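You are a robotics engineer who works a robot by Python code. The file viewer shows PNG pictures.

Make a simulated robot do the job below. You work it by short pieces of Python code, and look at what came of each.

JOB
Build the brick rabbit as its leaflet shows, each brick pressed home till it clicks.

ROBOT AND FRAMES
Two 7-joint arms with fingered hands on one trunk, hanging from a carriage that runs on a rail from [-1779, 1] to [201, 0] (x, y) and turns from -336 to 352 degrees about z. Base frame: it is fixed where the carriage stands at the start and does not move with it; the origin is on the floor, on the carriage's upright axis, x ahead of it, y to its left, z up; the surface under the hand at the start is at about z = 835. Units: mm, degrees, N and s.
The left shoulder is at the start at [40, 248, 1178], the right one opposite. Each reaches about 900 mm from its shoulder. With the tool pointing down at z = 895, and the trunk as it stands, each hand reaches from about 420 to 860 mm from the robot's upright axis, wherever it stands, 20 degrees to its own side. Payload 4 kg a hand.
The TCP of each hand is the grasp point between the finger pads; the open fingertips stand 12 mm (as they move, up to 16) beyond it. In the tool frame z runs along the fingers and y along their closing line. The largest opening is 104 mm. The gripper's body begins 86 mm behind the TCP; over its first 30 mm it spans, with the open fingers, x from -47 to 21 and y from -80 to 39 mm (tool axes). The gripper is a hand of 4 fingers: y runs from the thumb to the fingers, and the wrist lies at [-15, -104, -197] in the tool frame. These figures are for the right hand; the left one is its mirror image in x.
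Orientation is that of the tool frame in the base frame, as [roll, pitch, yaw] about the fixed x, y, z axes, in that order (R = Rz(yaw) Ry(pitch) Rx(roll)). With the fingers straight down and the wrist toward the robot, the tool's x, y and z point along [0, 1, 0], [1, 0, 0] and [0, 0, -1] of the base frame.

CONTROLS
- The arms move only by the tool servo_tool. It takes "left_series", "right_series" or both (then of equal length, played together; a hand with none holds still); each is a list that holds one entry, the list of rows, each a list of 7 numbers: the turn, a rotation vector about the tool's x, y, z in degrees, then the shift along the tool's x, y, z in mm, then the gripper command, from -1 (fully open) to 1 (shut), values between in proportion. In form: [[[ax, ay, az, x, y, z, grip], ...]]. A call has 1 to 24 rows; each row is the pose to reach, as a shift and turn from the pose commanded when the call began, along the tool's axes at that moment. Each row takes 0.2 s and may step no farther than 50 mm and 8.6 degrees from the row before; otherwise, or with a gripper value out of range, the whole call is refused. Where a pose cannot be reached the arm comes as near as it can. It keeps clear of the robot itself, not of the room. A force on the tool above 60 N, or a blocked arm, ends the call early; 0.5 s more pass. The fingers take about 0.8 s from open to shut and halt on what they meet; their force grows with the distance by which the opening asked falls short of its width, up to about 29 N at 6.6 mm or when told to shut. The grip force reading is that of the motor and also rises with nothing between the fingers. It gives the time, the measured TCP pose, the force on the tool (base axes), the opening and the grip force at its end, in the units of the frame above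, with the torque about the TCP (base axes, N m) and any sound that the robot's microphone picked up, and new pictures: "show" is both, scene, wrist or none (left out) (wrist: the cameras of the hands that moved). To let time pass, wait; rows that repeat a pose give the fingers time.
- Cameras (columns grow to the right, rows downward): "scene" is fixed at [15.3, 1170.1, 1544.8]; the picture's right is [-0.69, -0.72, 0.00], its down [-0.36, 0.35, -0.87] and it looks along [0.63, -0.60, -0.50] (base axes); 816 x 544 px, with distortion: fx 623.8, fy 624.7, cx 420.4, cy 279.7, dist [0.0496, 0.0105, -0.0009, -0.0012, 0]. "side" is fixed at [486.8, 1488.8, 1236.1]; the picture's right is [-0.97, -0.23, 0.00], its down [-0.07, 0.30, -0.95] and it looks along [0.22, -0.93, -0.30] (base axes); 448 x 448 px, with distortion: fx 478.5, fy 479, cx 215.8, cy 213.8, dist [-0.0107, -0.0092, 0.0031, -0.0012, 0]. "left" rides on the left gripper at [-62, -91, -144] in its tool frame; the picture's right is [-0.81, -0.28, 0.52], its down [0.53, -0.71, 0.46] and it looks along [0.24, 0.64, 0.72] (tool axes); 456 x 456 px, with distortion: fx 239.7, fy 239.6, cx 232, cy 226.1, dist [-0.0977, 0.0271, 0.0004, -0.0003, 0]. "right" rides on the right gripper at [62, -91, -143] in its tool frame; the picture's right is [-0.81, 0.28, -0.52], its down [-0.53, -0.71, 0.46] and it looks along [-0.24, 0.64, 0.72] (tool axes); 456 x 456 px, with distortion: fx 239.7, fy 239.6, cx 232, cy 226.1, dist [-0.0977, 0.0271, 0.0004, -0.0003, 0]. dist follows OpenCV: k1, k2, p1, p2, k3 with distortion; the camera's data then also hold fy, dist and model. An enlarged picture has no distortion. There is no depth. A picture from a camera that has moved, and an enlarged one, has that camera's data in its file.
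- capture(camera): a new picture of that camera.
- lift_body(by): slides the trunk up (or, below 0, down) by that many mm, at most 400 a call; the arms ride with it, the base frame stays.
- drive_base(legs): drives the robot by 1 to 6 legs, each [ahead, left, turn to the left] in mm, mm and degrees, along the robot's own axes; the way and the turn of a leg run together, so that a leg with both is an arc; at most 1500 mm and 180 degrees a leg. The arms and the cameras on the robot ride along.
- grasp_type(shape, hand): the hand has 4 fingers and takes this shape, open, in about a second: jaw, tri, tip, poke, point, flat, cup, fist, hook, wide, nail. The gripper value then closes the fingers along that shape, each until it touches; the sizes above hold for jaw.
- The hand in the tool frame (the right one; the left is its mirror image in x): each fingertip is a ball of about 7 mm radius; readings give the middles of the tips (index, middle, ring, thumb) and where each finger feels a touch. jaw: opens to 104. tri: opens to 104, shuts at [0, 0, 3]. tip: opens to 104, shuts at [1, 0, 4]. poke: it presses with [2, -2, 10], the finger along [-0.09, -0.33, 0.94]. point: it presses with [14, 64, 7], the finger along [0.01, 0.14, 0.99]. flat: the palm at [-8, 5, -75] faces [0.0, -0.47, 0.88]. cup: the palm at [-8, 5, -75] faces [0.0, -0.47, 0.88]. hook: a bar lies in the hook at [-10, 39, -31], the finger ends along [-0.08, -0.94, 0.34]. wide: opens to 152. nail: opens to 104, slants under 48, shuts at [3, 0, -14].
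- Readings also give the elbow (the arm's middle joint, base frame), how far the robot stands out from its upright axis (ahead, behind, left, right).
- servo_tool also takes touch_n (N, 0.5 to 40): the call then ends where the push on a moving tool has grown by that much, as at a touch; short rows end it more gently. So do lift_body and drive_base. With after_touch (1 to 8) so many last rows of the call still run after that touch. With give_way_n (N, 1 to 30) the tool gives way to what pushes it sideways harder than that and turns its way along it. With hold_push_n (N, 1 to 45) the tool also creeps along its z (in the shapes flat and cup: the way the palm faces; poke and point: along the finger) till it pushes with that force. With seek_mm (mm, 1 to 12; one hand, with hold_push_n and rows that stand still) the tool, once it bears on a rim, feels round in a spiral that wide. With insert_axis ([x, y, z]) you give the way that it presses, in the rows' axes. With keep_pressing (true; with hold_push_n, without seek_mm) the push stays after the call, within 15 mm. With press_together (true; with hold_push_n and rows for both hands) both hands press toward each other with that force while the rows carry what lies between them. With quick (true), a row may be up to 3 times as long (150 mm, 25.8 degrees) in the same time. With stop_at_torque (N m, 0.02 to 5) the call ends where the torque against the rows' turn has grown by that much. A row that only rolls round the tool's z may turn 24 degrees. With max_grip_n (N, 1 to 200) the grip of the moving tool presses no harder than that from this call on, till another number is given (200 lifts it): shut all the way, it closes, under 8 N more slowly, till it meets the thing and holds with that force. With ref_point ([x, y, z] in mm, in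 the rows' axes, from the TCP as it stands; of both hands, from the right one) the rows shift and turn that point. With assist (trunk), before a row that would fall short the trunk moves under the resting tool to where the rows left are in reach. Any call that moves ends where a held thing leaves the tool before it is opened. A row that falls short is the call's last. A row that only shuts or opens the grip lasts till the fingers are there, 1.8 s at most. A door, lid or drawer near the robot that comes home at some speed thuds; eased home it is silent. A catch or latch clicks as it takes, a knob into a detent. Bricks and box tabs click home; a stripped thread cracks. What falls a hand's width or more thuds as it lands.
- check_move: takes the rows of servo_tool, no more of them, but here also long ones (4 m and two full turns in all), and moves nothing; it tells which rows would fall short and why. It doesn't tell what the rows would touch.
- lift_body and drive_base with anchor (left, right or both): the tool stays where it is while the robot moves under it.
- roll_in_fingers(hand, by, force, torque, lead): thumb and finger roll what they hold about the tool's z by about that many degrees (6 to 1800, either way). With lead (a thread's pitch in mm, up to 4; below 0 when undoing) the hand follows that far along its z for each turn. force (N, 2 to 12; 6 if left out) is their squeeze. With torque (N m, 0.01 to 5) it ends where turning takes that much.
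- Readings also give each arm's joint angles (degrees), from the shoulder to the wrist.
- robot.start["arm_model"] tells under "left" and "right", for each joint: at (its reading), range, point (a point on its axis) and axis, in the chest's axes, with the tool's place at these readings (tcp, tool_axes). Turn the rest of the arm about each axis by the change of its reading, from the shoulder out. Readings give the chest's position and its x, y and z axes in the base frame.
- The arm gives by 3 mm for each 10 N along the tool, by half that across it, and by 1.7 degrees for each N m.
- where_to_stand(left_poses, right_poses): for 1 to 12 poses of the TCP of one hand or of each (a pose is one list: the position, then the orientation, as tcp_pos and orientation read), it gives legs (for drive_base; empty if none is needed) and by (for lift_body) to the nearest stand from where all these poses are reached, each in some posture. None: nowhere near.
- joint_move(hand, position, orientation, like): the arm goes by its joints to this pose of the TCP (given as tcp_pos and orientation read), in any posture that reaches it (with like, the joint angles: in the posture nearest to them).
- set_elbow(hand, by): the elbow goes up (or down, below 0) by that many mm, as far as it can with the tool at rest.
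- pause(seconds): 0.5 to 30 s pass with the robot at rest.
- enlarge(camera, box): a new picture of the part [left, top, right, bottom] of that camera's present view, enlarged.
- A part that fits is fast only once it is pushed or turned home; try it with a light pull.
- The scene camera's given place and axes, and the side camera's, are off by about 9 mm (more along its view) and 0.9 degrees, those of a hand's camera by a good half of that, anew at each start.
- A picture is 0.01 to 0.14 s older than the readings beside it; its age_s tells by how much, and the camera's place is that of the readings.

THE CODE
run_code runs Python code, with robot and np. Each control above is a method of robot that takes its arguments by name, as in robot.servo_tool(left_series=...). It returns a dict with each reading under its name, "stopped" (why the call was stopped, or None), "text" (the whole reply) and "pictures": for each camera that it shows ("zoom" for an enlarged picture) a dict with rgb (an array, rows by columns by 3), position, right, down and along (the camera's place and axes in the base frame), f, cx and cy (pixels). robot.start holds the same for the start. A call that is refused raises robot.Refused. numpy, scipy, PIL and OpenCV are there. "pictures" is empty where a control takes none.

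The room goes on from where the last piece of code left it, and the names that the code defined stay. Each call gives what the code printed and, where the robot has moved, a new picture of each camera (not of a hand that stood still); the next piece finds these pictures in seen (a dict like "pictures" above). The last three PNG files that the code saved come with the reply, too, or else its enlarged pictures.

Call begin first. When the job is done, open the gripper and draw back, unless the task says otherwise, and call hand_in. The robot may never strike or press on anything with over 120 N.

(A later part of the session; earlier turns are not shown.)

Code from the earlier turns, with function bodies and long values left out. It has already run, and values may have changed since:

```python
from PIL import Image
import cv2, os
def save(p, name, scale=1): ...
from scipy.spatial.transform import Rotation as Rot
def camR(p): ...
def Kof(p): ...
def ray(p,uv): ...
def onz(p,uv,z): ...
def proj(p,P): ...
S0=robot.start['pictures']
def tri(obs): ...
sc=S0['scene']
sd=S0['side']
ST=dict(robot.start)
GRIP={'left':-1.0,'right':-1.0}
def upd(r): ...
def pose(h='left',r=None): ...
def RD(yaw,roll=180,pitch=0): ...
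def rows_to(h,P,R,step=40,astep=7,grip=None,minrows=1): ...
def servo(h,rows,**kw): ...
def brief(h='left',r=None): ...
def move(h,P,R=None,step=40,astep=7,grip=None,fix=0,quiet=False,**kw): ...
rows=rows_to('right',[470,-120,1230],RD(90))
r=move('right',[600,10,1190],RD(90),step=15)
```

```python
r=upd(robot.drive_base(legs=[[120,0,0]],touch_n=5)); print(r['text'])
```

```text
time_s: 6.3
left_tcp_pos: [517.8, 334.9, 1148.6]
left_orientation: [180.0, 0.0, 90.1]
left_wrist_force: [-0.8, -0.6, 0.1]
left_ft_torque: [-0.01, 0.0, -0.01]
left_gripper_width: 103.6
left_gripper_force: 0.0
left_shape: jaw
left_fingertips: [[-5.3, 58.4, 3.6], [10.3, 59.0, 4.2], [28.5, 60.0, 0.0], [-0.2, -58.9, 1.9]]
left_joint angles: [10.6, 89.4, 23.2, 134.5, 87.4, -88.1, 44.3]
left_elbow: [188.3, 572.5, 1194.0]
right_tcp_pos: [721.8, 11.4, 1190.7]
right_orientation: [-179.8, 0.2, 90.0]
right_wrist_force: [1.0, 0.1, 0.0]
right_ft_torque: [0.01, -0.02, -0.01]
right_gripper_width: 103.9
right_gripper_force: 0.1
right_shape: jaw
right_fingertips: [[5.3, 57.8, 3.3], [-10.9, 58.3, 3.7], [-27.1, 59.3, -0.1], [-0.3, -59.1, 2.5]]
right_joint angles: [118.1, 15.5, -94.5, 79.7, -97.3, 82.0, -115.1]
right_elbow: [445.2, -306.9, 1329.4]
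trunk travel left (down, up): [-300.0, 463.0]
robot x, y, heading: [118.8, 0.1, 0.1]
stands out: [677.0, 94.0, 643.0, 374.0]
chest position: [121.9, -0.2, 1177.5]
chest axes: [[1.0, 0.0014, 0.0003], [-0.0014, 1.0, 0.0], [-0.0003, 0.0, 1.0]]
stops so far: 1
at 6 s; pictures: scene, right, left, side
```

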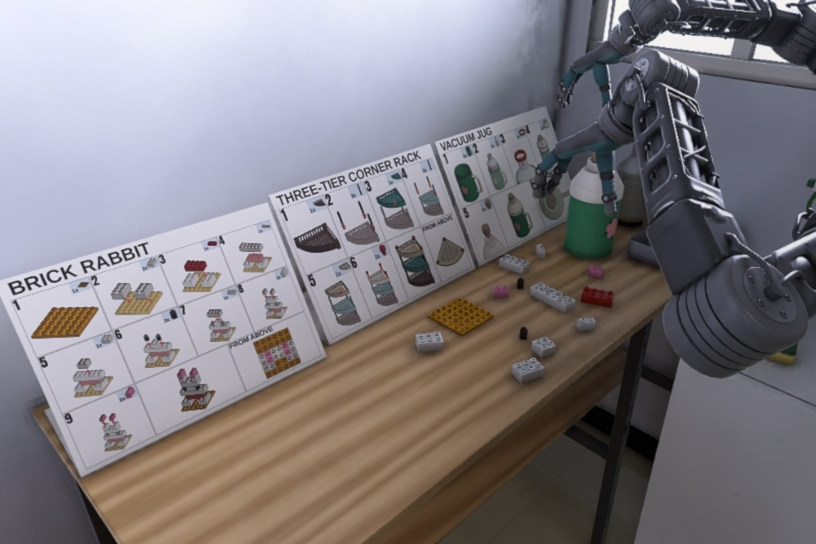

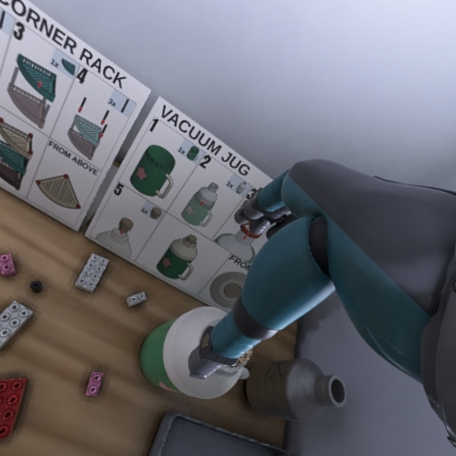

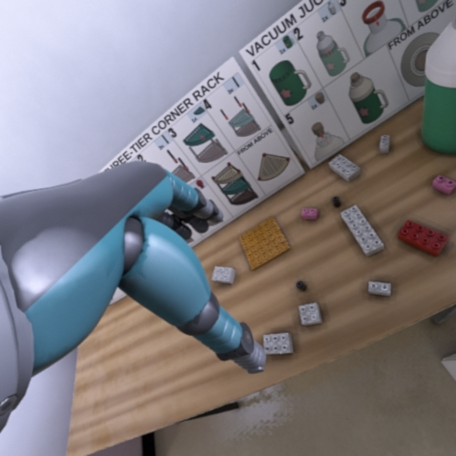

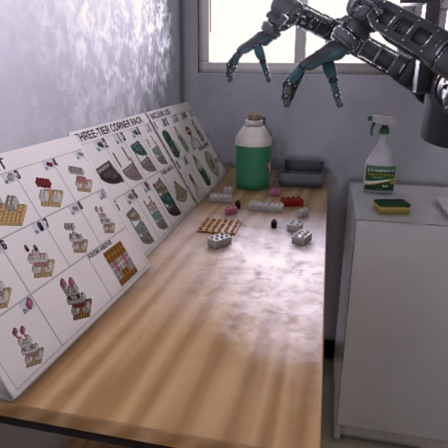

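```python
r=upd(robot.grasp_type(shape='tri',hand='left')); print(r['left_fingertips'])
rows=rows_to('left',[700,380,980],RD(90))
print(robot.check_move(left_series=[rows])['text'])
r=move('left',[700,380,980],RD(90),step=30,fix=2); print(ST['left_elbow'],ST['right_elbow'],ST['stands out'],ST['chest position'],ST['left_joint angles'])
print(r['text'])
```

```text
[[-8.9, 58.4, 3.1], [9.1, 59.0, 3.4], [25.6, -8.6, -50.9], [-0.2, -58.9, 1.9]]
every row is in reach
left fingertips at the last pose, as now bent (base frame): [[757.0, 372.0, 977.0], [758.0, 390.0, 976.0], [691.0, 406.0, 1031.0], [640.0, 381.0, 978.0]]
t=10.6 left pos=[701.4 379.2 980.7] ori=[180.    0.   90.1] F=[0.2 0.6 0.7] T=[ 0.03  0.03 -0.03] w=102.1 gf=0.1 stop=None
[293.3, 520.8, 1302.7] [445.2, -306.9, 1329.4] [676.0, 94.0, 601.0, 374.0] [122.3, -0.7, 1178.8] [-37.6, 121.0, 23.8, 105.3, 82.7, -37.1, 45.2]
time_s: 10.6
left_tcp_pos: [701.4, 379.2, 980.7]
left_orientation: [180.0, 0.0, 90.1]
left_wrist_force: [0.2, 0.6, 0.7]
left_ft_torque: [0.03, 0.03, -0.03]
left_gripper_width: 102.1
left_gripper_force: 0.1
left_shape: tri
left_fingertips: [[-8.9, 58.4, 3.1], [9.1, 59.0, 3.4], [24.8, -6.8, -55.3], [-0.3, -60.4, 2.1]]
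left_joint angles: [-37.6, 121.0, 23.8, 105.3, 82.7, -37.1, 45.2]
left_elbow: [293.3, 520.8, 1302.7]
right_tcp_pos: [721.1, 11.6, 1190.3]
right_orientation: [-179.8, 0.2, 90.0]
right_wrist_force: [0.1, -0.6, -0.1]
right_ft_torque: [0.04, -0.03, 0.01]
right_gripper_width: 103.9
right_gripper_force: 0.0
right_shape: jaw
right_fingertips: [[5.3, 57.8, 3.3], [-10.9, 58.3, 3.7], [-27.1, 59.3, -0.1], [-0.3, -59.1, 2.5]]
right_joint angles: [118.1, 15.5, -94.5, 79.7, -97.3, 82.0, -115.1]
right_elbow: [445.2, -306.9, 1329.4]
left joints allow a turn about the tool's z of: [110.0, -120.0]
trunk travel left (down, up): [-300.0, 463.0]
robot x, y, heading: [118.5, 0.1, 0.1]
stands out: [676.0, 94.0, 601.0, 374.0]
chest position: [122.3, -0.7, 1178.8]
chest axes: [[1.0, 0.0014, 0.0], [-0.0014, 1.0, 0.0], [0.0, 0.0, 1.0]]
stops so far: 1
at 11 s; pictures: scene, left, side
```

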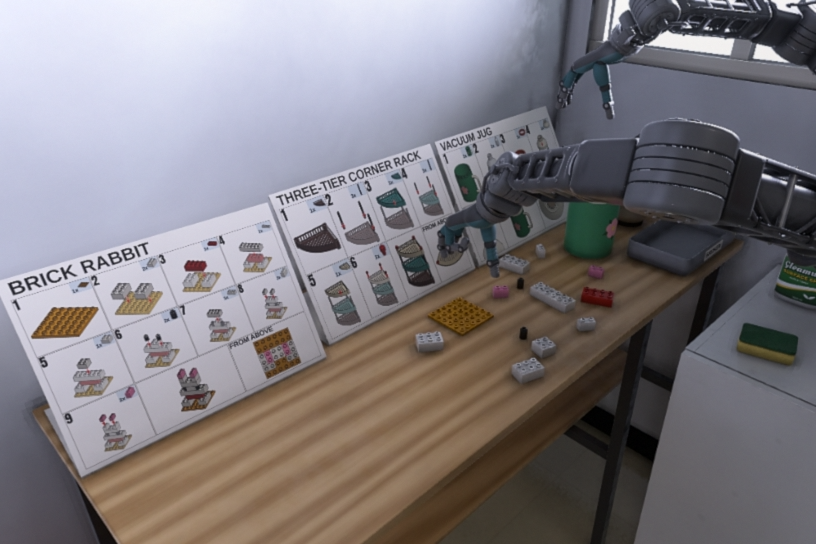

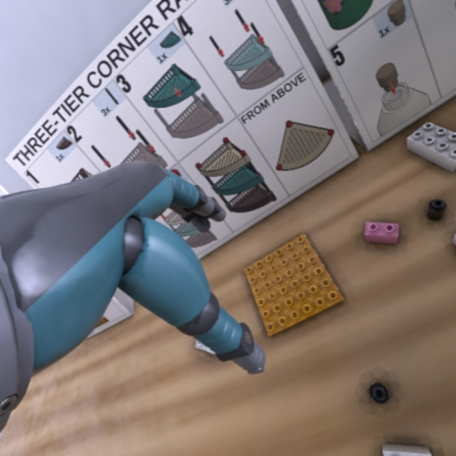

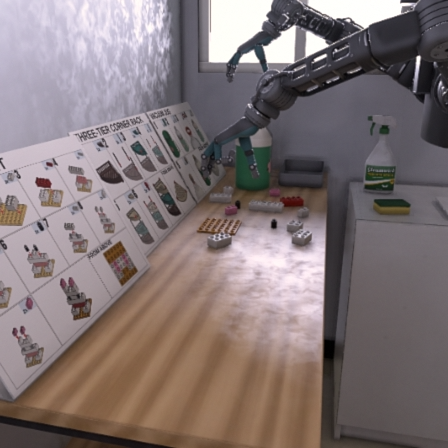

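```python
def zoom(cam,P,half,cp=None):
    # enlarged picture around world point P; half = half size in px of base picture
    if cp is None:
        cp=robot.capture(camera=cam)['pictures'][cam] if cam in('left','right') else S0[cam]
    u,v=proj(cp,[P])[0]; H,W=cp['rgb'].shape[:2]
    hx=half*W/H
    u=min(max(u,hx),W-hx); v=min(max(v,half),H-half)
    r=robot.enlarge(camera=cam,box=[float(u-hx),float(v-half),float(u+hx),float(v+half)])
    z=r['pictures']['zoom']; z['cam']=cam
    if cam in('left','right'): z['tool']=pose(cam)
    return z
zl=zoom('left',[736,367,843],62); save(zl,'a.png',2)
zs=zoom('scene',[736,367,843],40); save(zs,'b.png',1.3)
zd=zoom('side',[736,367,843],35); save(zd,'c.png',2)
for z in (zl,zs,zd): print({k:v for k,v in z.items() if k!='rgb'})
```

```text
{'position': array([ 610.7,  316.1, 1123.4]), 'right': array([-0.27, -0.81, -0.52]), 'down': array([-0.71,  0.53, -0.46]), 'along': array([ 0.64,  0.24, -0.72]), 'f': 844.3, 'cx': 23.3, 'cy': 35.1, 'age_s': 0.035, 'cam': 'left', 'tool': (array([701.4, 379.2, 980.7]), array([[-0.,  1.,  0.],
       [ 1.,  0.,  0.],
       [ 0.,  0., -1.]]))}
{'position': array([  15.3, 1170.1, 1544.8]), 'right': array([-0.69, -0.72,  0.  ]), 'down': array([-0.36,  0.35, -0.87]), 'along': array([ 0.63, -0.6 , -0.5 ]), 'f': 4232.2, 'cx': 132.6, 'cy': 40.8, 'age_s': 0.039, 'cam': 'scene'}
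{'position': array([ 486.8, 1488.8, 1236.1]), 'right': array([-0.97, -0.23,  0.  ]), 'down': array([-0.07,  0.3 , -0.95]), 'along': array([ 0.22, -0.93, -0.3 ]), 'f': 3063.2, 'cx': 182.1, 'cy': 158.9, 'age_s': 0.054, 'cam': 'side'}
at 11 s; pictures: a.png, b.png, c.png
```

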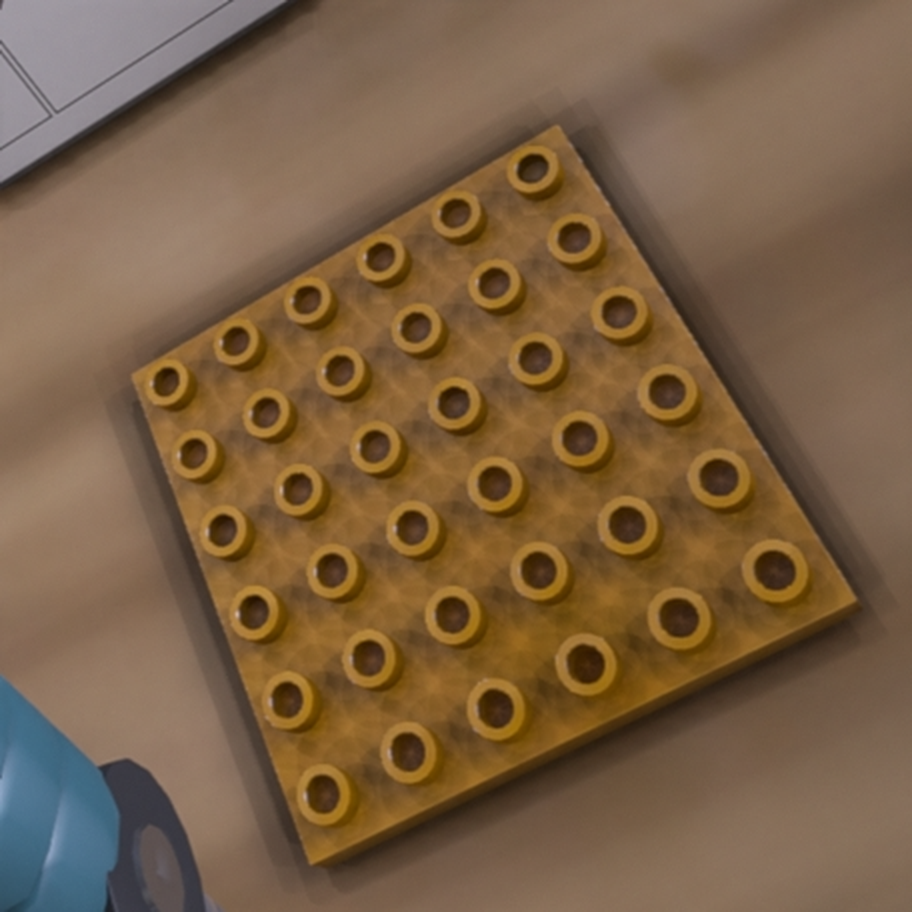

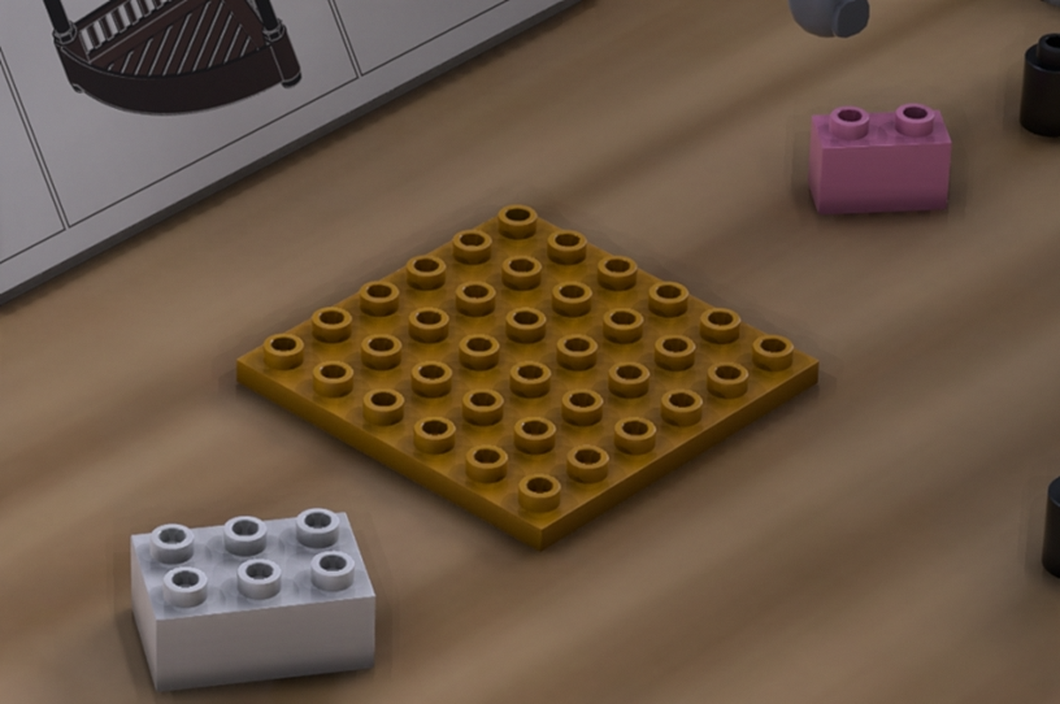

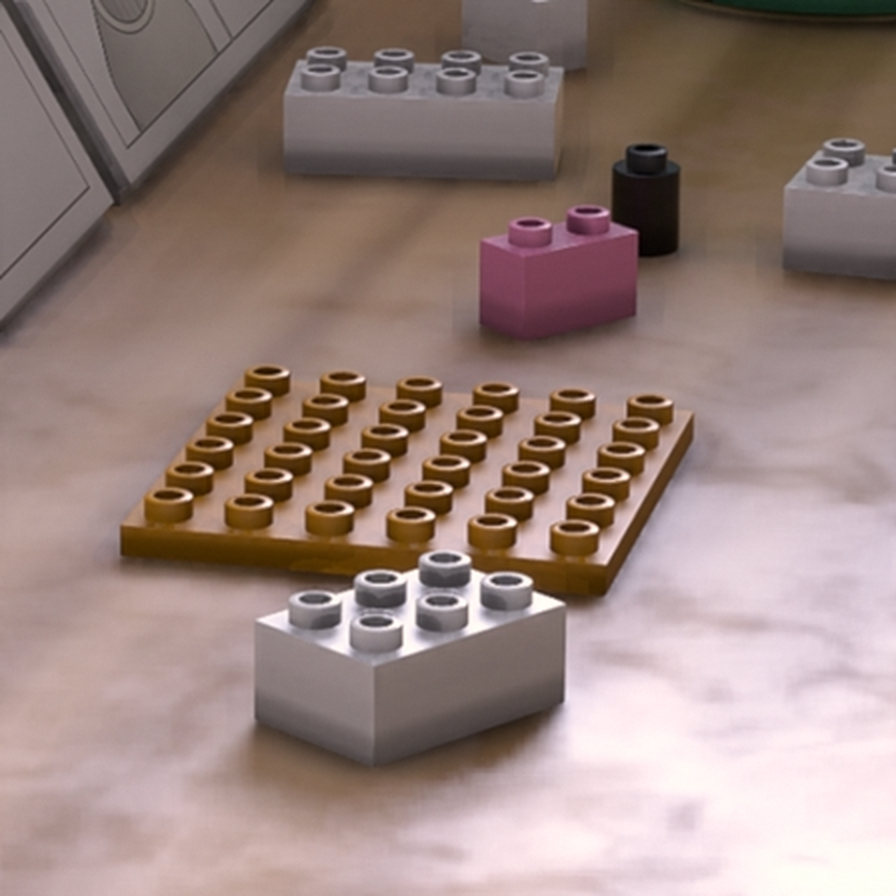

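```python
from scipy import ndimage as ndi
from scipy.optimize import least_squares
PITCH=16.0
def pproj(z,P):
    c=(np.asarray(P,float)-np.array(z['position']))@camR(z).T
    return np.stack([z['f']*c[...,0]/c[...,2]+z['cx'], z['f']*c[...,1]/c[...,2]+z['cy']],-1)
def gray(z):
    if 'g' not in z: z['g']=np.log(z['rgb'].astype(np.float32).mean(2)+10)
    return z['g']
RES=0.2
def rectify(z,C,half,Rm=np.eye(3),img=None,res=RES):
    n=int(round(half/res)); a=np.arange(-n,n+1)*res
    X,Y=np.meshgrid(a,a)
    P=np.array(C)+X[...,None]*Rm[:,0]+Y[...,None]*Rm[:,1]
    uv=pproj(z,P).astype(np.float32)
    return cv2.remap(gray(z) if img is None else img,uv[...,0],uv[...,1],cv2.INTER_CUBIC,borderMode=cv2.BORDER_REPLICATE),a
def ringscore(patch,ri=2.9,ro=4.75,wo=0.0):
    p=cv2.GaussianBlur(patch,(0,0),1.0)
    gy,gx=np.gradient(p); m=np.hypot(gx,gy); s=np.percentile(m,70)+1e-4
    k=1/np.sqrt(m*m+s*s); gx=gx*k; gy=gy*k
    n=int(6/RES); a=np.arange(-n,n+1)*RES; X,Y=np.meshgrid(a,a); r=np.hypot(X,Y)+1e-6
    w=np.exp(-0.5*((r-ri)/0.25)**2); w/=w.sum()
    wO=np.exp(-0.5*((r-ro)/0.25)**2); wO/=wO.sum()
    w=w-wo*wO
    return cv2.filter2D(gx.astype(np.float32),-1,(w*X/r).astype(np.float32))+cv2.filter2D(gy.astype(np.float32),-1,(w*Y/r).astype(np.float32))
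def peak(s,a,rad):
    X,Y=np.meshgrid(a,a); s2=np.where(np.hypot(X,Y)<=rad,s,-9)
    i,j=np.unravel_index(np.argmax(s2),s.shape)
    def sub(l,c,r): 
        d=l-2*c+r
        return 0 if d>=0 else np.clip(0.5*(l-r)/d,-1,1)
    return np.array([a[j]+RES*sub(s[i,j-1],s[i,j],s[i,j+1]),a[i]+RES*sub(s[i-1,j],s[i,j],s[i+1,j])]),s[i,j]
def find_studs(z,pts,rad=7,rad2=1.5,Rm=np.eye(3),wo=0.5):
    pts=np.array(pts,float); H,W=z['rgb'].shape[:2]
    maps=[];
    for P in pts:
        pa,a=rectify(z,P,rad+rad2+7,Rm); maps.append(ringscore(pa,wo=wo))
    d,_=peak(np.mean([ndi.maximum_filter(m,int(rad2/RES)) for m in maps],0)+0.3*np.mean(maps,0),a,rad)
    out=[];sc=[]
    for P in pts:
        C=P+Rm[:,:2]@d
        pa,a=rectify(z,C,rad2+7,Rm); e,s=peak(ringscore(pa,wo=wo),a,rad2)
        uv=pproj(z,C+Rm[:,:2]@e)
        if not(8<uv[0]<W-8 and 8<uv[1]<H-8): s=0
        out.append(uv); sc.append(s)
    return np.array(out),np.array(sc)
def grid(nx,ny): return np.array([[(i-(nx-1)/2)*PITCH,(j-(ny-1)/2)*PITCH,0] for i in range(nx) for j in range(ny)])
def Rz(a): return Rot.from_euler('z',a,degrees=True).as_matrix()
def mark(z,uv,name,scale=2,col=(0,255,0),lines=None):
    im=cv2.resize(z['rgb'].astype(np.uint8),None,fx=scale,fy=scale,interpolation=cv2.INTER_CUBIC)
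    T=lambda p:(int(round(((p[0]+.5)*scale-.5)*16)),int(round(((p[1]+.5)*scale-.5)*16)))
    for p in uv: cv2.circle(im,T(p),32,col,-1,cv2.LINE_AA,4)
    for a,b in (lines or []): cv2.line(im,T(a),T(b),col,1,cv2.LINE_AA,4)
    if name: Image.fromarray(im).save(name)
    return im
print(onz(zl,np.array([[168,382],[534,168],[775,570],[323,793]])/2,845))
print(onz(zs,np.array([[284,345],[517,214],[773,346],[540,486]])/1.3,845))
print(onz(zd,np.array([[168,497],[267,372],[650,402],[574,529]])/2,845))
for z,c,s,n in [(zl,[[168,382],[534,168],[775,570],[323,793]],2,'a'),(zs,[[284,345],[517,214],[773,346],[540,486]],1.3,'b'),(zd,[[168,497],[267,372],[650,402],[574,529]],2,'c')]:
    Q=onz(z,np.array(c)/s,845)
    pts=[ (Q[0]*(j/5)+Q[1]*(1-j/5))*(i/5)+(Q[3]*(j/5)+Q[2]*(1-j/5))*(1-i/5) for i in range(6) for j in range(6)]
    uv,scr=find_studs(z,pts,rad=3); print(scr.min(),scr.mean()); mark(z,uv,n+'.png',s); z['plate_uv']=uv
    ok,rv,tv=cv2.solvePnP(grid(6,6),uv,Kof(z),None)
    e=cv2.projectPoints(grid(6,6),rv,tv,Kof(z),None)[0].reshape(-1,2)-uv
    Rw=camR(z).T@cv2.Rodrigues(rv)[0]
    print('rms',e.std(),'centre',z['position']+camR(z).T@tv.ravel(),Rot.from_matrix(Rw).as_euler('xyz',degrees=True))
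```

```text
[[772.86 409.62 845.  ]
 [772.72 328.79 845.  ]
 [691.68 329.41 845.  ]
 [692.15 410.08 845.  ]]
[[775.52 408.53 845.  ]
 [777.88 326.89 845.  ]
 [696.6  326.46 845.  ]
 [694.85 407.72 845.  ]]
[[780.81 413.51 845.  ]
 [781.22 334.26 845.  ]
 [701.31 335.23 845.  ]
 [701.06 413.42 845.  ]]
1.2803495 1.3370626
rms 0.04516591419358708 centre [731.23 369.18 847.92] [-0.22 -0.47 -0.31]
1.3222787 1.3490443
rms 0.05182627823954731 centre [730.6  373.64 850.52] [-0.49 -0.17  0.73]
1.0105212 1.074875
rms 0.05835273149261442 centre [742.61 367.42 843.15] [ 0.21 -0.2   0.4 ]
at 11 s; pictures: a.png, b.png, c.png
```

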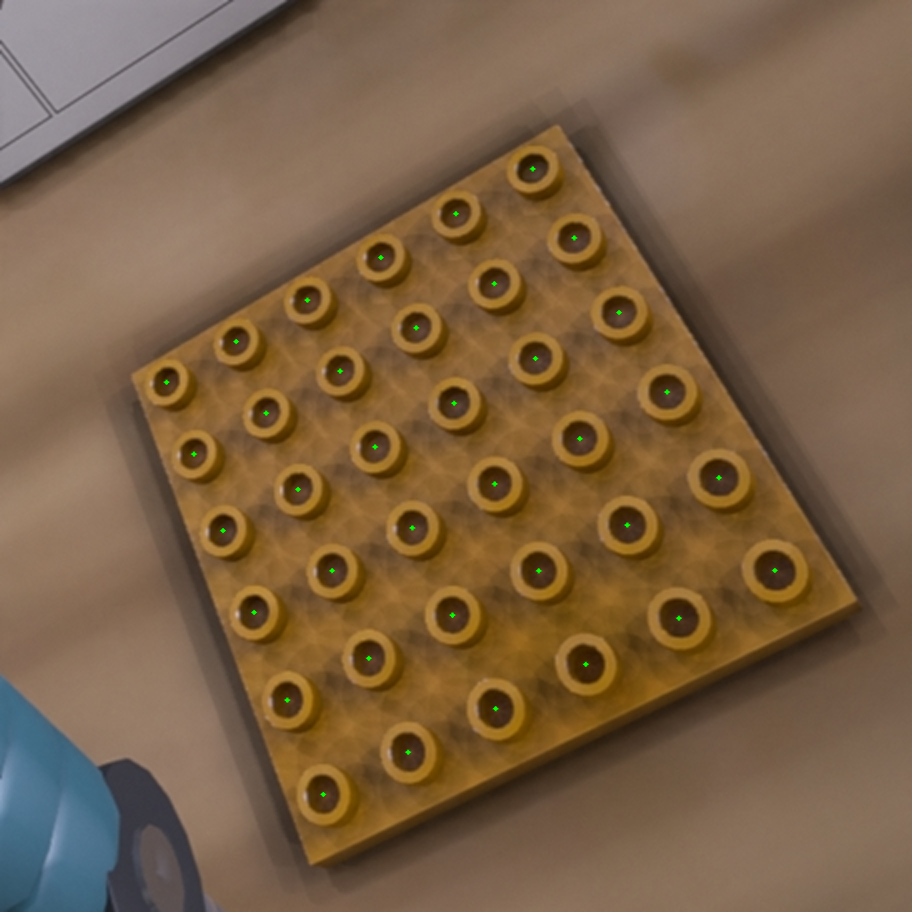

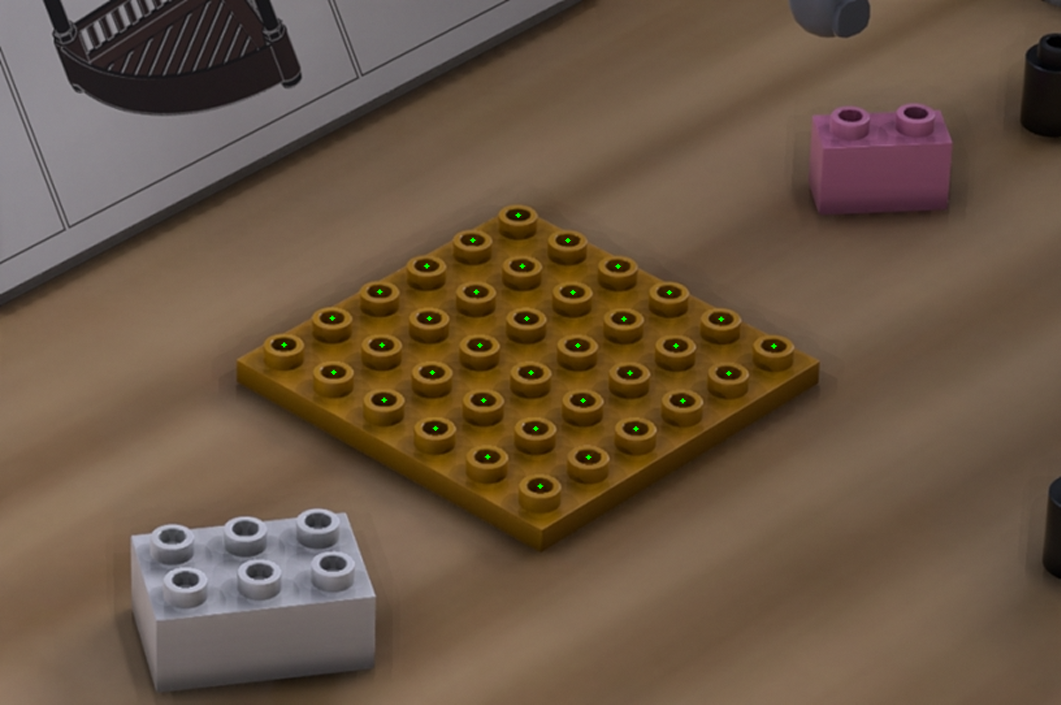

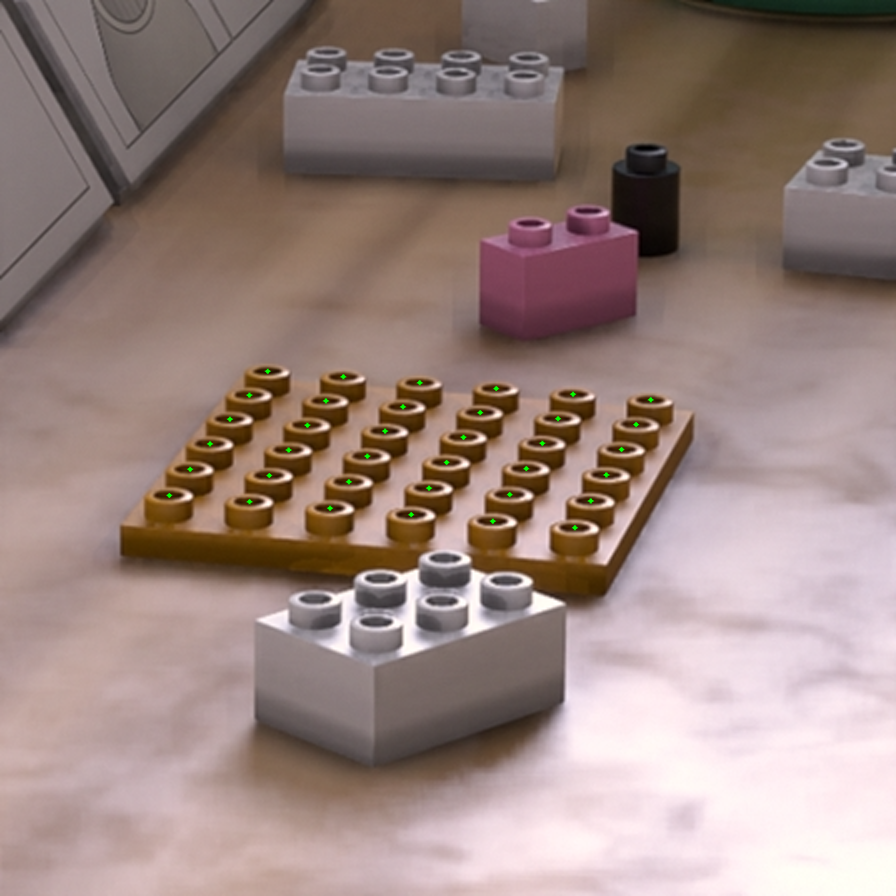

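```python
PL=dict(c=np.array([731.5,369.2,846.]),yaw=0.)
def pnp(z,obj,uv):
    ok,rv,tv=cv2.solvePnP(obj.astype(float),uv.astype(float),Kof(z),None,flags=cv2.SOLVEPNP_SQPNP)
    rv,tv=cv2.solvePnPRefineLM(obj.astype(float),uv.astype(float),Kof(z),None,rv,tv)
    e=cv2.projectPoints(obj.astype(float),rv,tv,Kof(z),None)[0].reshape(-1,2)-uv
    return cv2.Rodrigues(rv)[0],tv.ravel(),e
def view_plate(cam='left'):
    rc=robot.capture(camera=cam); cp=rc['pictures'][cam]
    pts=grid(6,6)@Rz(PL['yaw']).T+PL['c']
    uv=proj(cp,pts); half=max(40,np.abs(uv-proj(cp,[PL['c']])).max()+14)
    z=zoom(cam,PL['c'],half,cp)
    uv,s=find_studs(z,pts); ok=s>0.95
    Rm,t,e=pnp(z,grid(6,6)[ok],uv[ok])
    z.update(obj=grid(6,6)[ok],uv=uv[ok],Rm=Rm,t=t)
    print(' n',ok.sum(),'rms %.3f'%e.std(),'centre',z['position']+camR(z).T@t,Rot.from_matrix(camR(z).T@Rm).as_euler('xyz',degrees=True),'cam in tool',z['tool'][1].T@(z['position']-z['tool'][0]))
    return z,rc
views=[]
z,rc=view_plate(); views.append(z); print(rc['text'])
for P,R in [([700,390,930],RD(90)),([690,390,950],RD(60)),([720,400,950],RD(30)),([700,380,980],RD(90)),([690,390,950],RD(120)),([680,370,950],RD(145))]:
    rows=rows_to('left',P,R); t=robot.check_move(left_series=[rows])['text']
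    if 'every row' not in t: print(t); continue
    move('left',P,R,step=30); print(ST['left_elbow'])
    z,_=view_plate(); views.append(z)
```

```text
n 36 rms 0.036 centre [731.25 369.16 847.9 ] [-0.2  -0.51 -0.31] cam in tool [ -62.94  -90.81 -142.7 ]
taken
t=11.6 left pos=[700.  389.4 930.9] ori=[180.    0.   90.1] F=[-0.8  1.  -0.5] T=[-0.02  0.01 -0.02] w=102.1 gf=0.2 stop=None
[302.5, 520.7, 1287.7]
 n 36 rms 0.056 centre [730.19 370.73 848.25] [-0.05 -0.43 -0.25] cam in tool [ -61.64  -90.71 -142.8 ]
t=13.0 left pos=[689.1 388.7 950.9] ori=[179.9  -0.1  59.6] F=[-0.4 -0.1  0.3] T=[-0.01  0.03 -0.01] w=102.1 gf=0.0 stop=None
[280.7, 544.8, 1251.1]
 n 36 rms 0.045 centre [732.45 371.11 849.26] [-0.35 -0.45 -0.27] cam in tool [ -60.59  -91.01 -143.37]
t=14.6 left pos=[720.6 400.5 949.6] ori=[179.9  -0.1  29.7] F=[0.  0.7 0.9] T=[0.   0.03 0.  ] w=102.1 gf=0.1 stop=None
[339.7, 515.3, 1235.7]
 n 36 rms 0.059 centre [732.67 370.32 848.03] [-0.49 -0.19 -0.32] cam in tool [ -62.68  -92.06 -143.07]
t=16.7 left pos=[700.5 380.4 979.8] ori=[-180.     0.    90.4] F=[ 0.3 -0.5  0. ] T=[0.   0.01 0.  ] w=102.1 gf=0.1 stop=None
[317.0, 439.1, 1389.0]
 n 36 rms 0.036 centre [730.84 371.33 849.29] [-0.12 -0.43 -0.29] cam in tool [ -61.37  -91.13 -145.2 ]
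t=18.2 left pos=[690.2 388.9 950.7] ori=[180.    0.2 119.8] F=[0.1 0.9 0. ] T=[0.02 0.   0.01] w=102.1 gf=0.0 stop=None
[333.1, 458.1, 1363.2]
 n 36 rms 0.045 centre [728.92 370.48 849.06] [ 0.16 -0.48 -0.26] cam in tool [ -60.76  -90.17 -143.69]
t=19.3 left pos=[678.8 371.1 948.1] ori=[179.9  -0.3 145.3] F=[ 0.  -0.2 -0.6] T=[ 0.01 -0.02  0.  ] w=102.1 gf=0.0 stop=None
[358.2, 464.6, 1326.3]
 n 36 rms 0.047 centre [728.83 369.52 849.05] [ 0.42 -0.38 -0.35] cam in tool [ -61.99  -89.49 -144.98]
at 19 s; pictures: scene, left, side, 057_zoom.png, 061_zoom.png, 065_zoom.png
```

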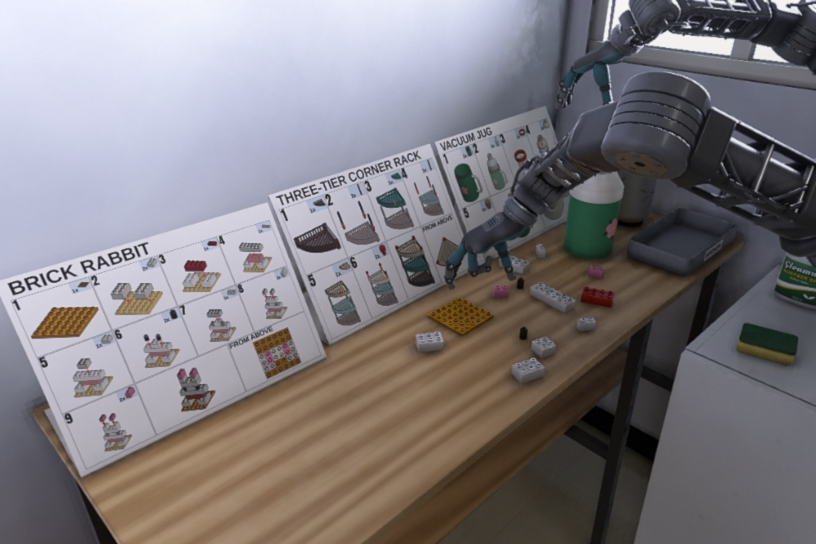

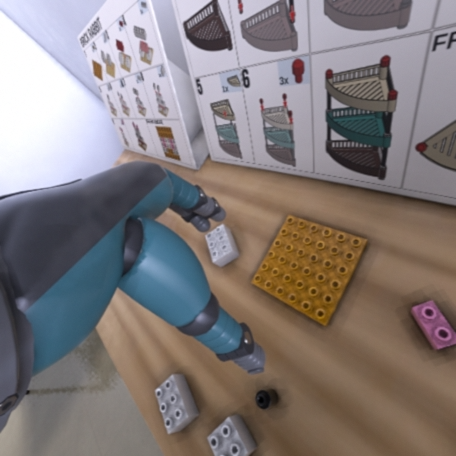

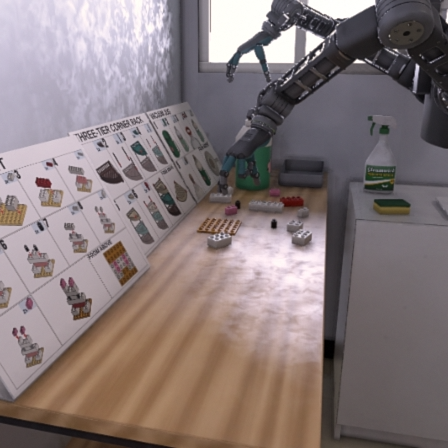

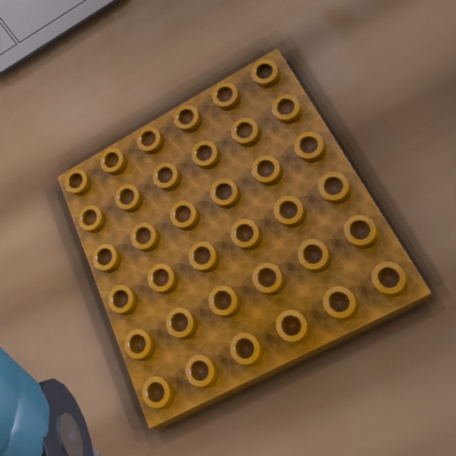

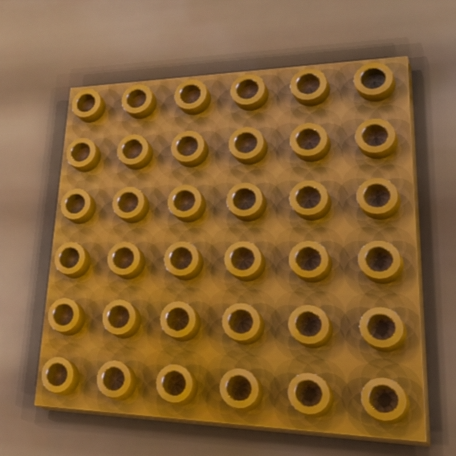

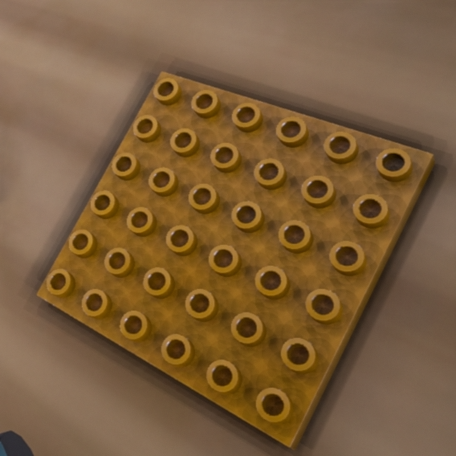

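```python
def tilt(R,ax,ay): return R@Rot.from_rotvec(np.radians([ax,ay,0])).as_matrix()
for P,R in [([700,390,960],tilt(RD(90),0,20)),([700,390,960],tilt(RD(90),0,-20)),([690,390,960],tilt(RD(90),-20,0)),([700,390,960],tilt(RD(90),18,0)),([710,390,930],RD(90))]:
    rows=rows_to('left',P,R); t=robot.check_move(left_series=[rows])['text']
    if 'every row' not in t: print(t); continue
    move('left',P,R,step=30); print(ST['left_elbow'])
    z,_=view_plate(); views.append(z)
Rct0=Rot.from_matrix([v['tool'][1].T@camR(v).T for v in views]).mean().as_matrix()
tct0=np.mean([v['tool'][1].T@(v['position']-v['tool'][0]) for v in views],0)
print(Rct0,tct0)
def tool_avg(z):
    p,Rt=z['tool']; Rt2=camR(z).T@Rct0.T
    Rm=Rot.from_matrix([Rt,Rt2]).mean().as_matrix()
    return (p+z['position']-Rt2@tct0)/2,Rm
def res(x):
    Rct=Rot.from_rotvec(x[:3]).as_matrix()@Rct0; tct=tct0+x[3:6]; out=[]
    for v in views:
        p,Rt=tool_avg(v)
        Rc=Rz(x[9])@v['Rm'].T; pc=x[6:9]-Rc@v['t']
        Rt_=Rc@Rct.T; p_=pc-Rt_@tct
        out+= list((p_-p)/0.4)+list(np.degrees(Rot.from_matrix(Rt_@Rt.T).as_rotvec())/0.06)
    return np.array(out)
sol=least_squares(res,np.r_[np.zeros(6),PL['c'],0]); x=sol.x
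print(np.degrees(x[:3]),x[3:]); print(np.sqrt(np.diag(np.linalg.inv(sol.jac.T@sol.jac))))
print(res(x).reshape(-1,6)*[.4,.4,.4,.06,.06,.06])
RCT=Rot.from_rotvec(x[:3]).as_matrix()@Rct0; TCT=tct0+x[3:6]; PL=dict(c=x[6:9].copy(),yaw=x[9])
```

```text
t=21.5 left pos=[702.  390.5 962.3] ori=[-179.9  -19.9   89.6] F=[ 0.3 -0.2 -0.6] T=[ 0.    0.01 -0.01] w=102.1 gf=0.0 stop=None
[326.7, 480.6, 1338.3]
 n 36 rms 0.054 centre [730.96 369.   850.11] [-0.04 -0.4  -0.53] cam in tool [ -62.19  -91.3  -143.7 ]
t=23.2 left pos=[699.8 390.2 958.1] ori=[179.9  20.   90.1] F=[-0.1  0.8 -0.2] T=[-0.03 -0.04  0.04] w=102.1 gf=0.0 stop=None
[266.9, 548.2, 1247.4]
 n 33 rms 0.034 centre [730.27 371.59 847.47] [-0.06 -0.55 -0.3 ] cam in tool [ -62.76  -91.56 -144.71]
t=24.7 left pos=[690.3 387.9 960.6] ori=[160.1   0.   90.2] F=[-0.8  0.   0.4] T=[ 0.01  0.01 -0.03] w=102.1 gf=0.1 stop=None
[227.5, 562.8, 1215.9]
 n 36 rms 0.054 centre [730.99 371.28 848.71] [ 0.17 -0.56 -0.33] cam in tool [ -60.23  -90.48 -143.46]
t=26.3 left pos=[698.8 390.9 960.2] ori=[-161.9   -0.1   89.9] F=[ 0.   0.3 -0.2] T=[0.01 0.   0.03] w=102.1 gf=0.1 stop=None
[340.6, 488.1, 1305.2]
 n 36 rms 0.041 centre [730.63 371.76 848.24] [-0.13 -0.45 -0.17] cam in tool [ -60.69  -91.53 -142.94]
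t=27.3 left pos=[709.1 388.8 931.9] ori=[-179.9    0.1   90. ] F=[-0.4 -0.2 -0.2] T=[-0.03  0.    0.  ] w=102.1 gf=0.1 stop=None
[318.0, 506.1, 1303.2]
 n 36 rms 0.046 centre [731.23 371.14 849.07] [-0.1  -0.56 -0.3 ] cam in tool [ -61.35  -89.85 -143.14]
[[-0.81  0.53  0.24]
 [-0.28 -0.71  0.64]
 [ 0.52  0.45  0.72]] [ -61.6   -90.84 -143.65]
[ 0.5   0.08 -0.33] [ -4.12   2.83   1.93 731.11 367.74 845.8    0.01]
[0.   0.   0.   0.3  0.27 0.59 0.25 0.26 0.59 0.09]
[[-0.17  0.57  0.33  0.08 -0.01 -0.01]
 [ 0.16  0.25 -0.07 -0.02 -0.02 -0.06]
 [ 0.32 -0.06 -0.44  0.06  0.01 -0.02]
 [ 0.18 -0.51  0.42 -0.01  0.02  0.06]
 [-0.13 -0.57  0.15  0.06 -0.05 -0.08]
 [ 0.12  0.38 -0.31  0.06  0.03  0.  ]
 [ 0.23 -0.17  0.19 -0.14 -0.04 -0.01]
 [-0.65  0.47 -0.44  0.02  0.06  0.02]
 [ 0.16 -0.55  0.6  -0.01 -0.    0.08]
 [-0.64  0.64 -0.38 -0.11 -0.01  0.  ]
 [ 0.47 -0.45  0.52 -0.05 -0.08  0.  ]
 [-0.06 -0.01 -0.57  0.05  0.01  0.01]]
at 27 s; pictures: scene, left, side, 078_zoom.png, 082_zoom.png, 086_zoom.png
```

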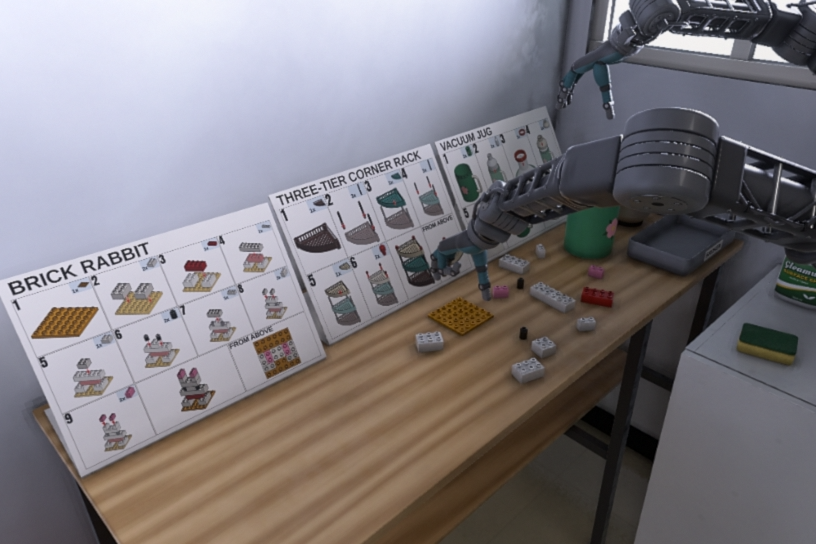

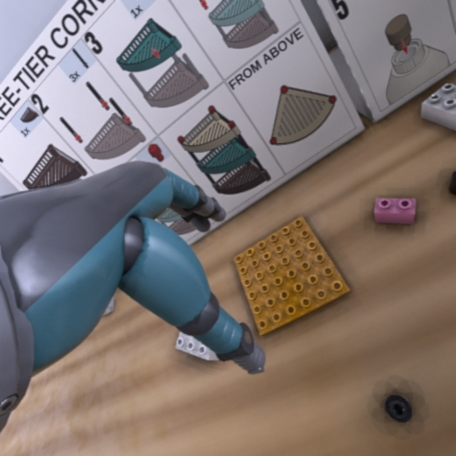

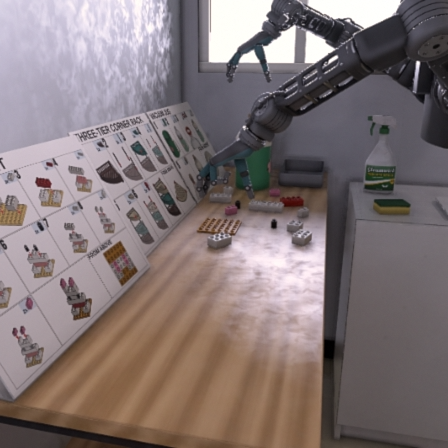

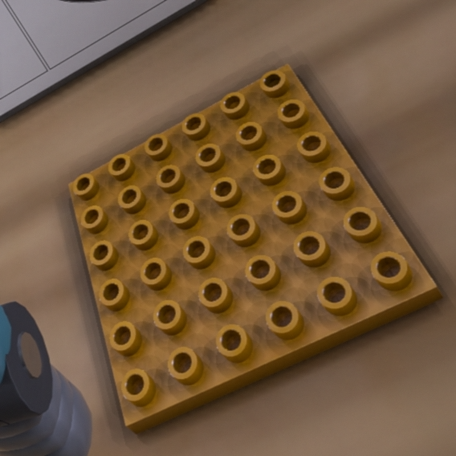

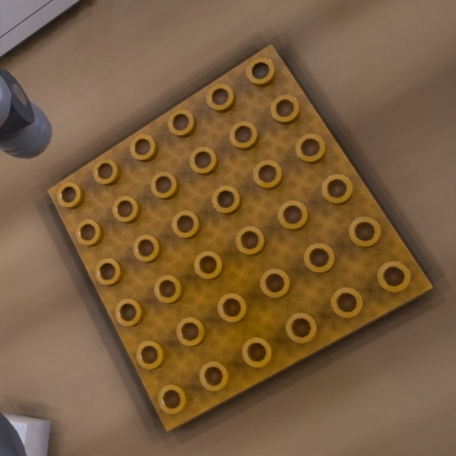

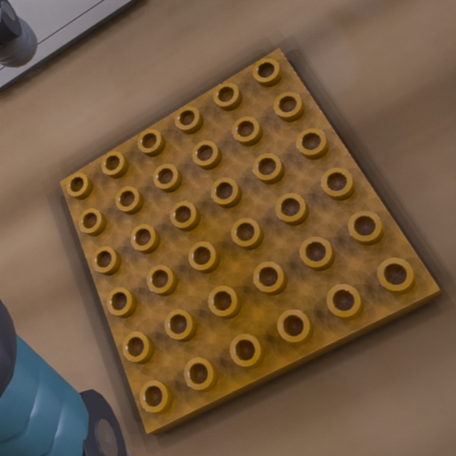

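```python
FIX={}
def setcam(z,pos,Rc):  # Rc: camera axes as columns
    z['position']=np.array(pos); z['right'],z['down'],z['along']=Rc.T
    return z
for z in (zs,zd):
    Rm,t,e=pnp(z,grid(6,6),z['plate_uv']); Rc=Rz(PL['yaw'])@Rm.T; FIX[z['cam']]=(PL['c']-Rc@t,Rc); print(FIX[z['cam']][0])
def corrected(z):
    z=dict(z); cam=z['cam']
    if cam in FIX: return setcam(z,*FIX[cam])
    p,Rt=tool_avg(z); z['toolavg']=(p,Rt)
    return setcam(z,p+Rt@TCT,Rt@RCT)
def look(cam,P,halfmm):
    if cam=='left':
        cp=robot.capture(camera=cam)['pictures'][cam]; cp['cam']=cam; cp['tool']=pose(cam)
    else: cp=dict(S0[cam]); cp['cam']=cam
    cp=corrected(cp)
    P=np.array(P,float)
    ring=P+halfmm*np.array([cp['right'],-cp['right'],cp['down'],-cp['down']])
    half=np.abs(proj(cp,ring)-proj(cp,[P])).max()
    half=min(half,cp['rgb'].shape[0]/2-1)
    return corrected(zoom(cam,P,half,cp))
BR={ 'w23a':(3,2,708,485),'w23b':(3,2,524,418),'w22':(2,2,548,341),'w12a':(2,1,536,218),'red':(4,2,578,112),'w26':(6,2,646,179),
 'pinka':(2,1,732,245),'pinkb':(2,1,641,19),'w24':(4,2,793,125),'w12b':(2,1,793,25),'ka':(1,1,603,332),'kb':(1,1,727,185)}
ZT=835+19.2+4.5
def search_brick(z,nx,ny,C,rad=12,yaws=np.arange(0,180,3.)):
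    half=rad+nx*8+8
    pa,a=rectify(z,C,half); s=ndi.maximum_filter(ringscore(pa,wo=0.5),5)
    n=int(rad/RES); c=len(a)//2; best=(-9,)
    for y in yaws:
        g=grid(nx,ny)@Rz(y).T; acc=0
        for q in g:
            i=c+int(round(q[1]/RES)); j=c+int(round(q[0]/RES)); acc=acc+s[i-n:i+n+1,j-n:j+n+1]
        k=np.unravel_index(np.argmax(acc),acc.shape)
        if acc[k]/len(g)>best[0]: best=(acc[k]/len(g),y,np.array(C)+[(k[1]-n)*RES,(k[0]-n)*RES,0])
    return best
def fit_flat(obs,nx,ny,C,yaw,freez=False):
    g=grid(nx,ny)
    def f(x):
        P=g@Rz(x[2]).T+[x[0],x[1],x[3] if freez else C[2]]
        o=[((pproj(z,P)-uv)[ok]*np.linalg.norm(z['position']-C)/z['f']).ravel() for z,uv,ok in obs]
        return np.concatenate(o+[[1e-4*(x[2]-yaw),1e-4*(x[3]-C[2])]])
    s=least_squares(f,[C[0],C[1],yaw,C[2]]); return s.x,np.sqrt(np.mean(s.fun**2))
B={}
for n,(nx,ny,x,y) in BR.items():
    obs=[]
    z=look('scene',[x-3,y,ZT],65); sc_,yaw,C=search_brick(z,nx,ny,[x-3,y,ZT])
    uv,s=find_studs(z,grid(nx,ny)@Rz(yaw).T+C,rad=1); obs.append((z,uv,s>0.5))
    x1,e=fit_flat(obs,nx,ny,C,yaw)
    z2=look('side',[x1[0],x1[1],ZT],70); uv2,s2=find_studs(z2,grid(nx,ny)@Rz(x1[2]).T+[x1[0],x1[1],ZT],rad=4)
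    x2,e2=fit_flat([(z2,uv2,s2>0.3)],nx,ny,C,yaw) if (s2>0.3).any() else (x1*0,0)
    B[n]=dict(nx=nx,ny=ny,c=np.array([x1[0],x1[1],ZT]),yaw=x1[2],obs=obs+[(z2,uv2,s2>0.5)])
    print(n,x1[:3],'e %.2f'%e,'score %.2f'%s.min(),'| side',x2[:3],'e %.2f'%e2,'%.2f'%s2.min())
def wire(nx,ny,C,Rm,h=19.2):
    hx,hy=nx*8-0.1,ny*8-0.1
    V=np.array([[sx*hx,sy*hy,zz] for zz in(-4.5,-4.5-h) for sx,sy in[(1,1),(1,-1),(-1,-1),(-1,1)]])@Rm.T+C
    E=[(0,1),(1,2),(2,3),(3,0),(4,5),(5,6),(6,7),(7,4),(0,4),(1,5),(2,6),(3,7)]
    return [(V[a],V[b]) for a,b in E]
def L2(z,W): return [(pproj(z,a),pproj(z,b)) for a,b in W]
for cam,nm in(('side','a.png'),('scene','b.png')):
    z=look(cam,[720,410,845],75)
    W=wire(6,6,PL['c'],Rz(0),6.4)+wire(3,2,B['w23a']['c'],Rz(B['w23a']['yaw']))
    mark(z,[],nm,2,lines=L2(z,W))
```

```text
[  27.87 1167.09 1549.05]
[ 484.37 1492.29 1235.45]
w23a [706.06 483.36  55.76] e 0.02 score 1.31 | side [706.33 483.48  55.76] e 0.02 0.94
w23b [522.59 419.49  71.82] e 0.02 score 1.33 | side [522.38 419.74  71.77] e 0.02 1.19
w22 [543.87 343.14  74.46] e 0.01 score 1.32 | side [543.54 343.89  74.5 ] e 0.01 1.17
w12a [530.03 221.69  53.16] e 0.02 score 1.31 | side [529.84 222.36  53.37] e 0.00 1.23
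red [569.55 117.72  24.51] e 0.05 score 0.97 | side [569.1  118.64  24.31] e 0.03 0.93
w26 [636.09 185.99 175.02] e 0.02 score 1.32 | side [635.68 187.07 175.13] e 0.03 1.17
pinka [726.17 246.55  49.88] e 0.01 score 1.40 | side [726.03 246.96  49.25] e 0.01 1.24
pinkb [629.34  27.43  13.49] e 0.01 score 1.37 | side [628.73  28.99  13.7 ] e 0.00 1.27
w24 [781.61 129.62   7.55] e 0.02 score 1.32 | side [781.37 130.55   7.69] e 0.02 1.14
w12b [777.18  34.15 138.27] e 0.01 score 1.30 | side [776.99  34.98 138.58] e 0.00 1.20
ka [597.43 334.22   0.  ] e 0.00 score 1.00 | side [597.24 334.31   0.  ] e 0.00 1.05
kb [717.49 188.72   0.  ] e 0.00 score 0.83 | side [717.43 188.74   0.  ] e 0.00 0.91
at 27 s; pictures: a.png, b.png
```

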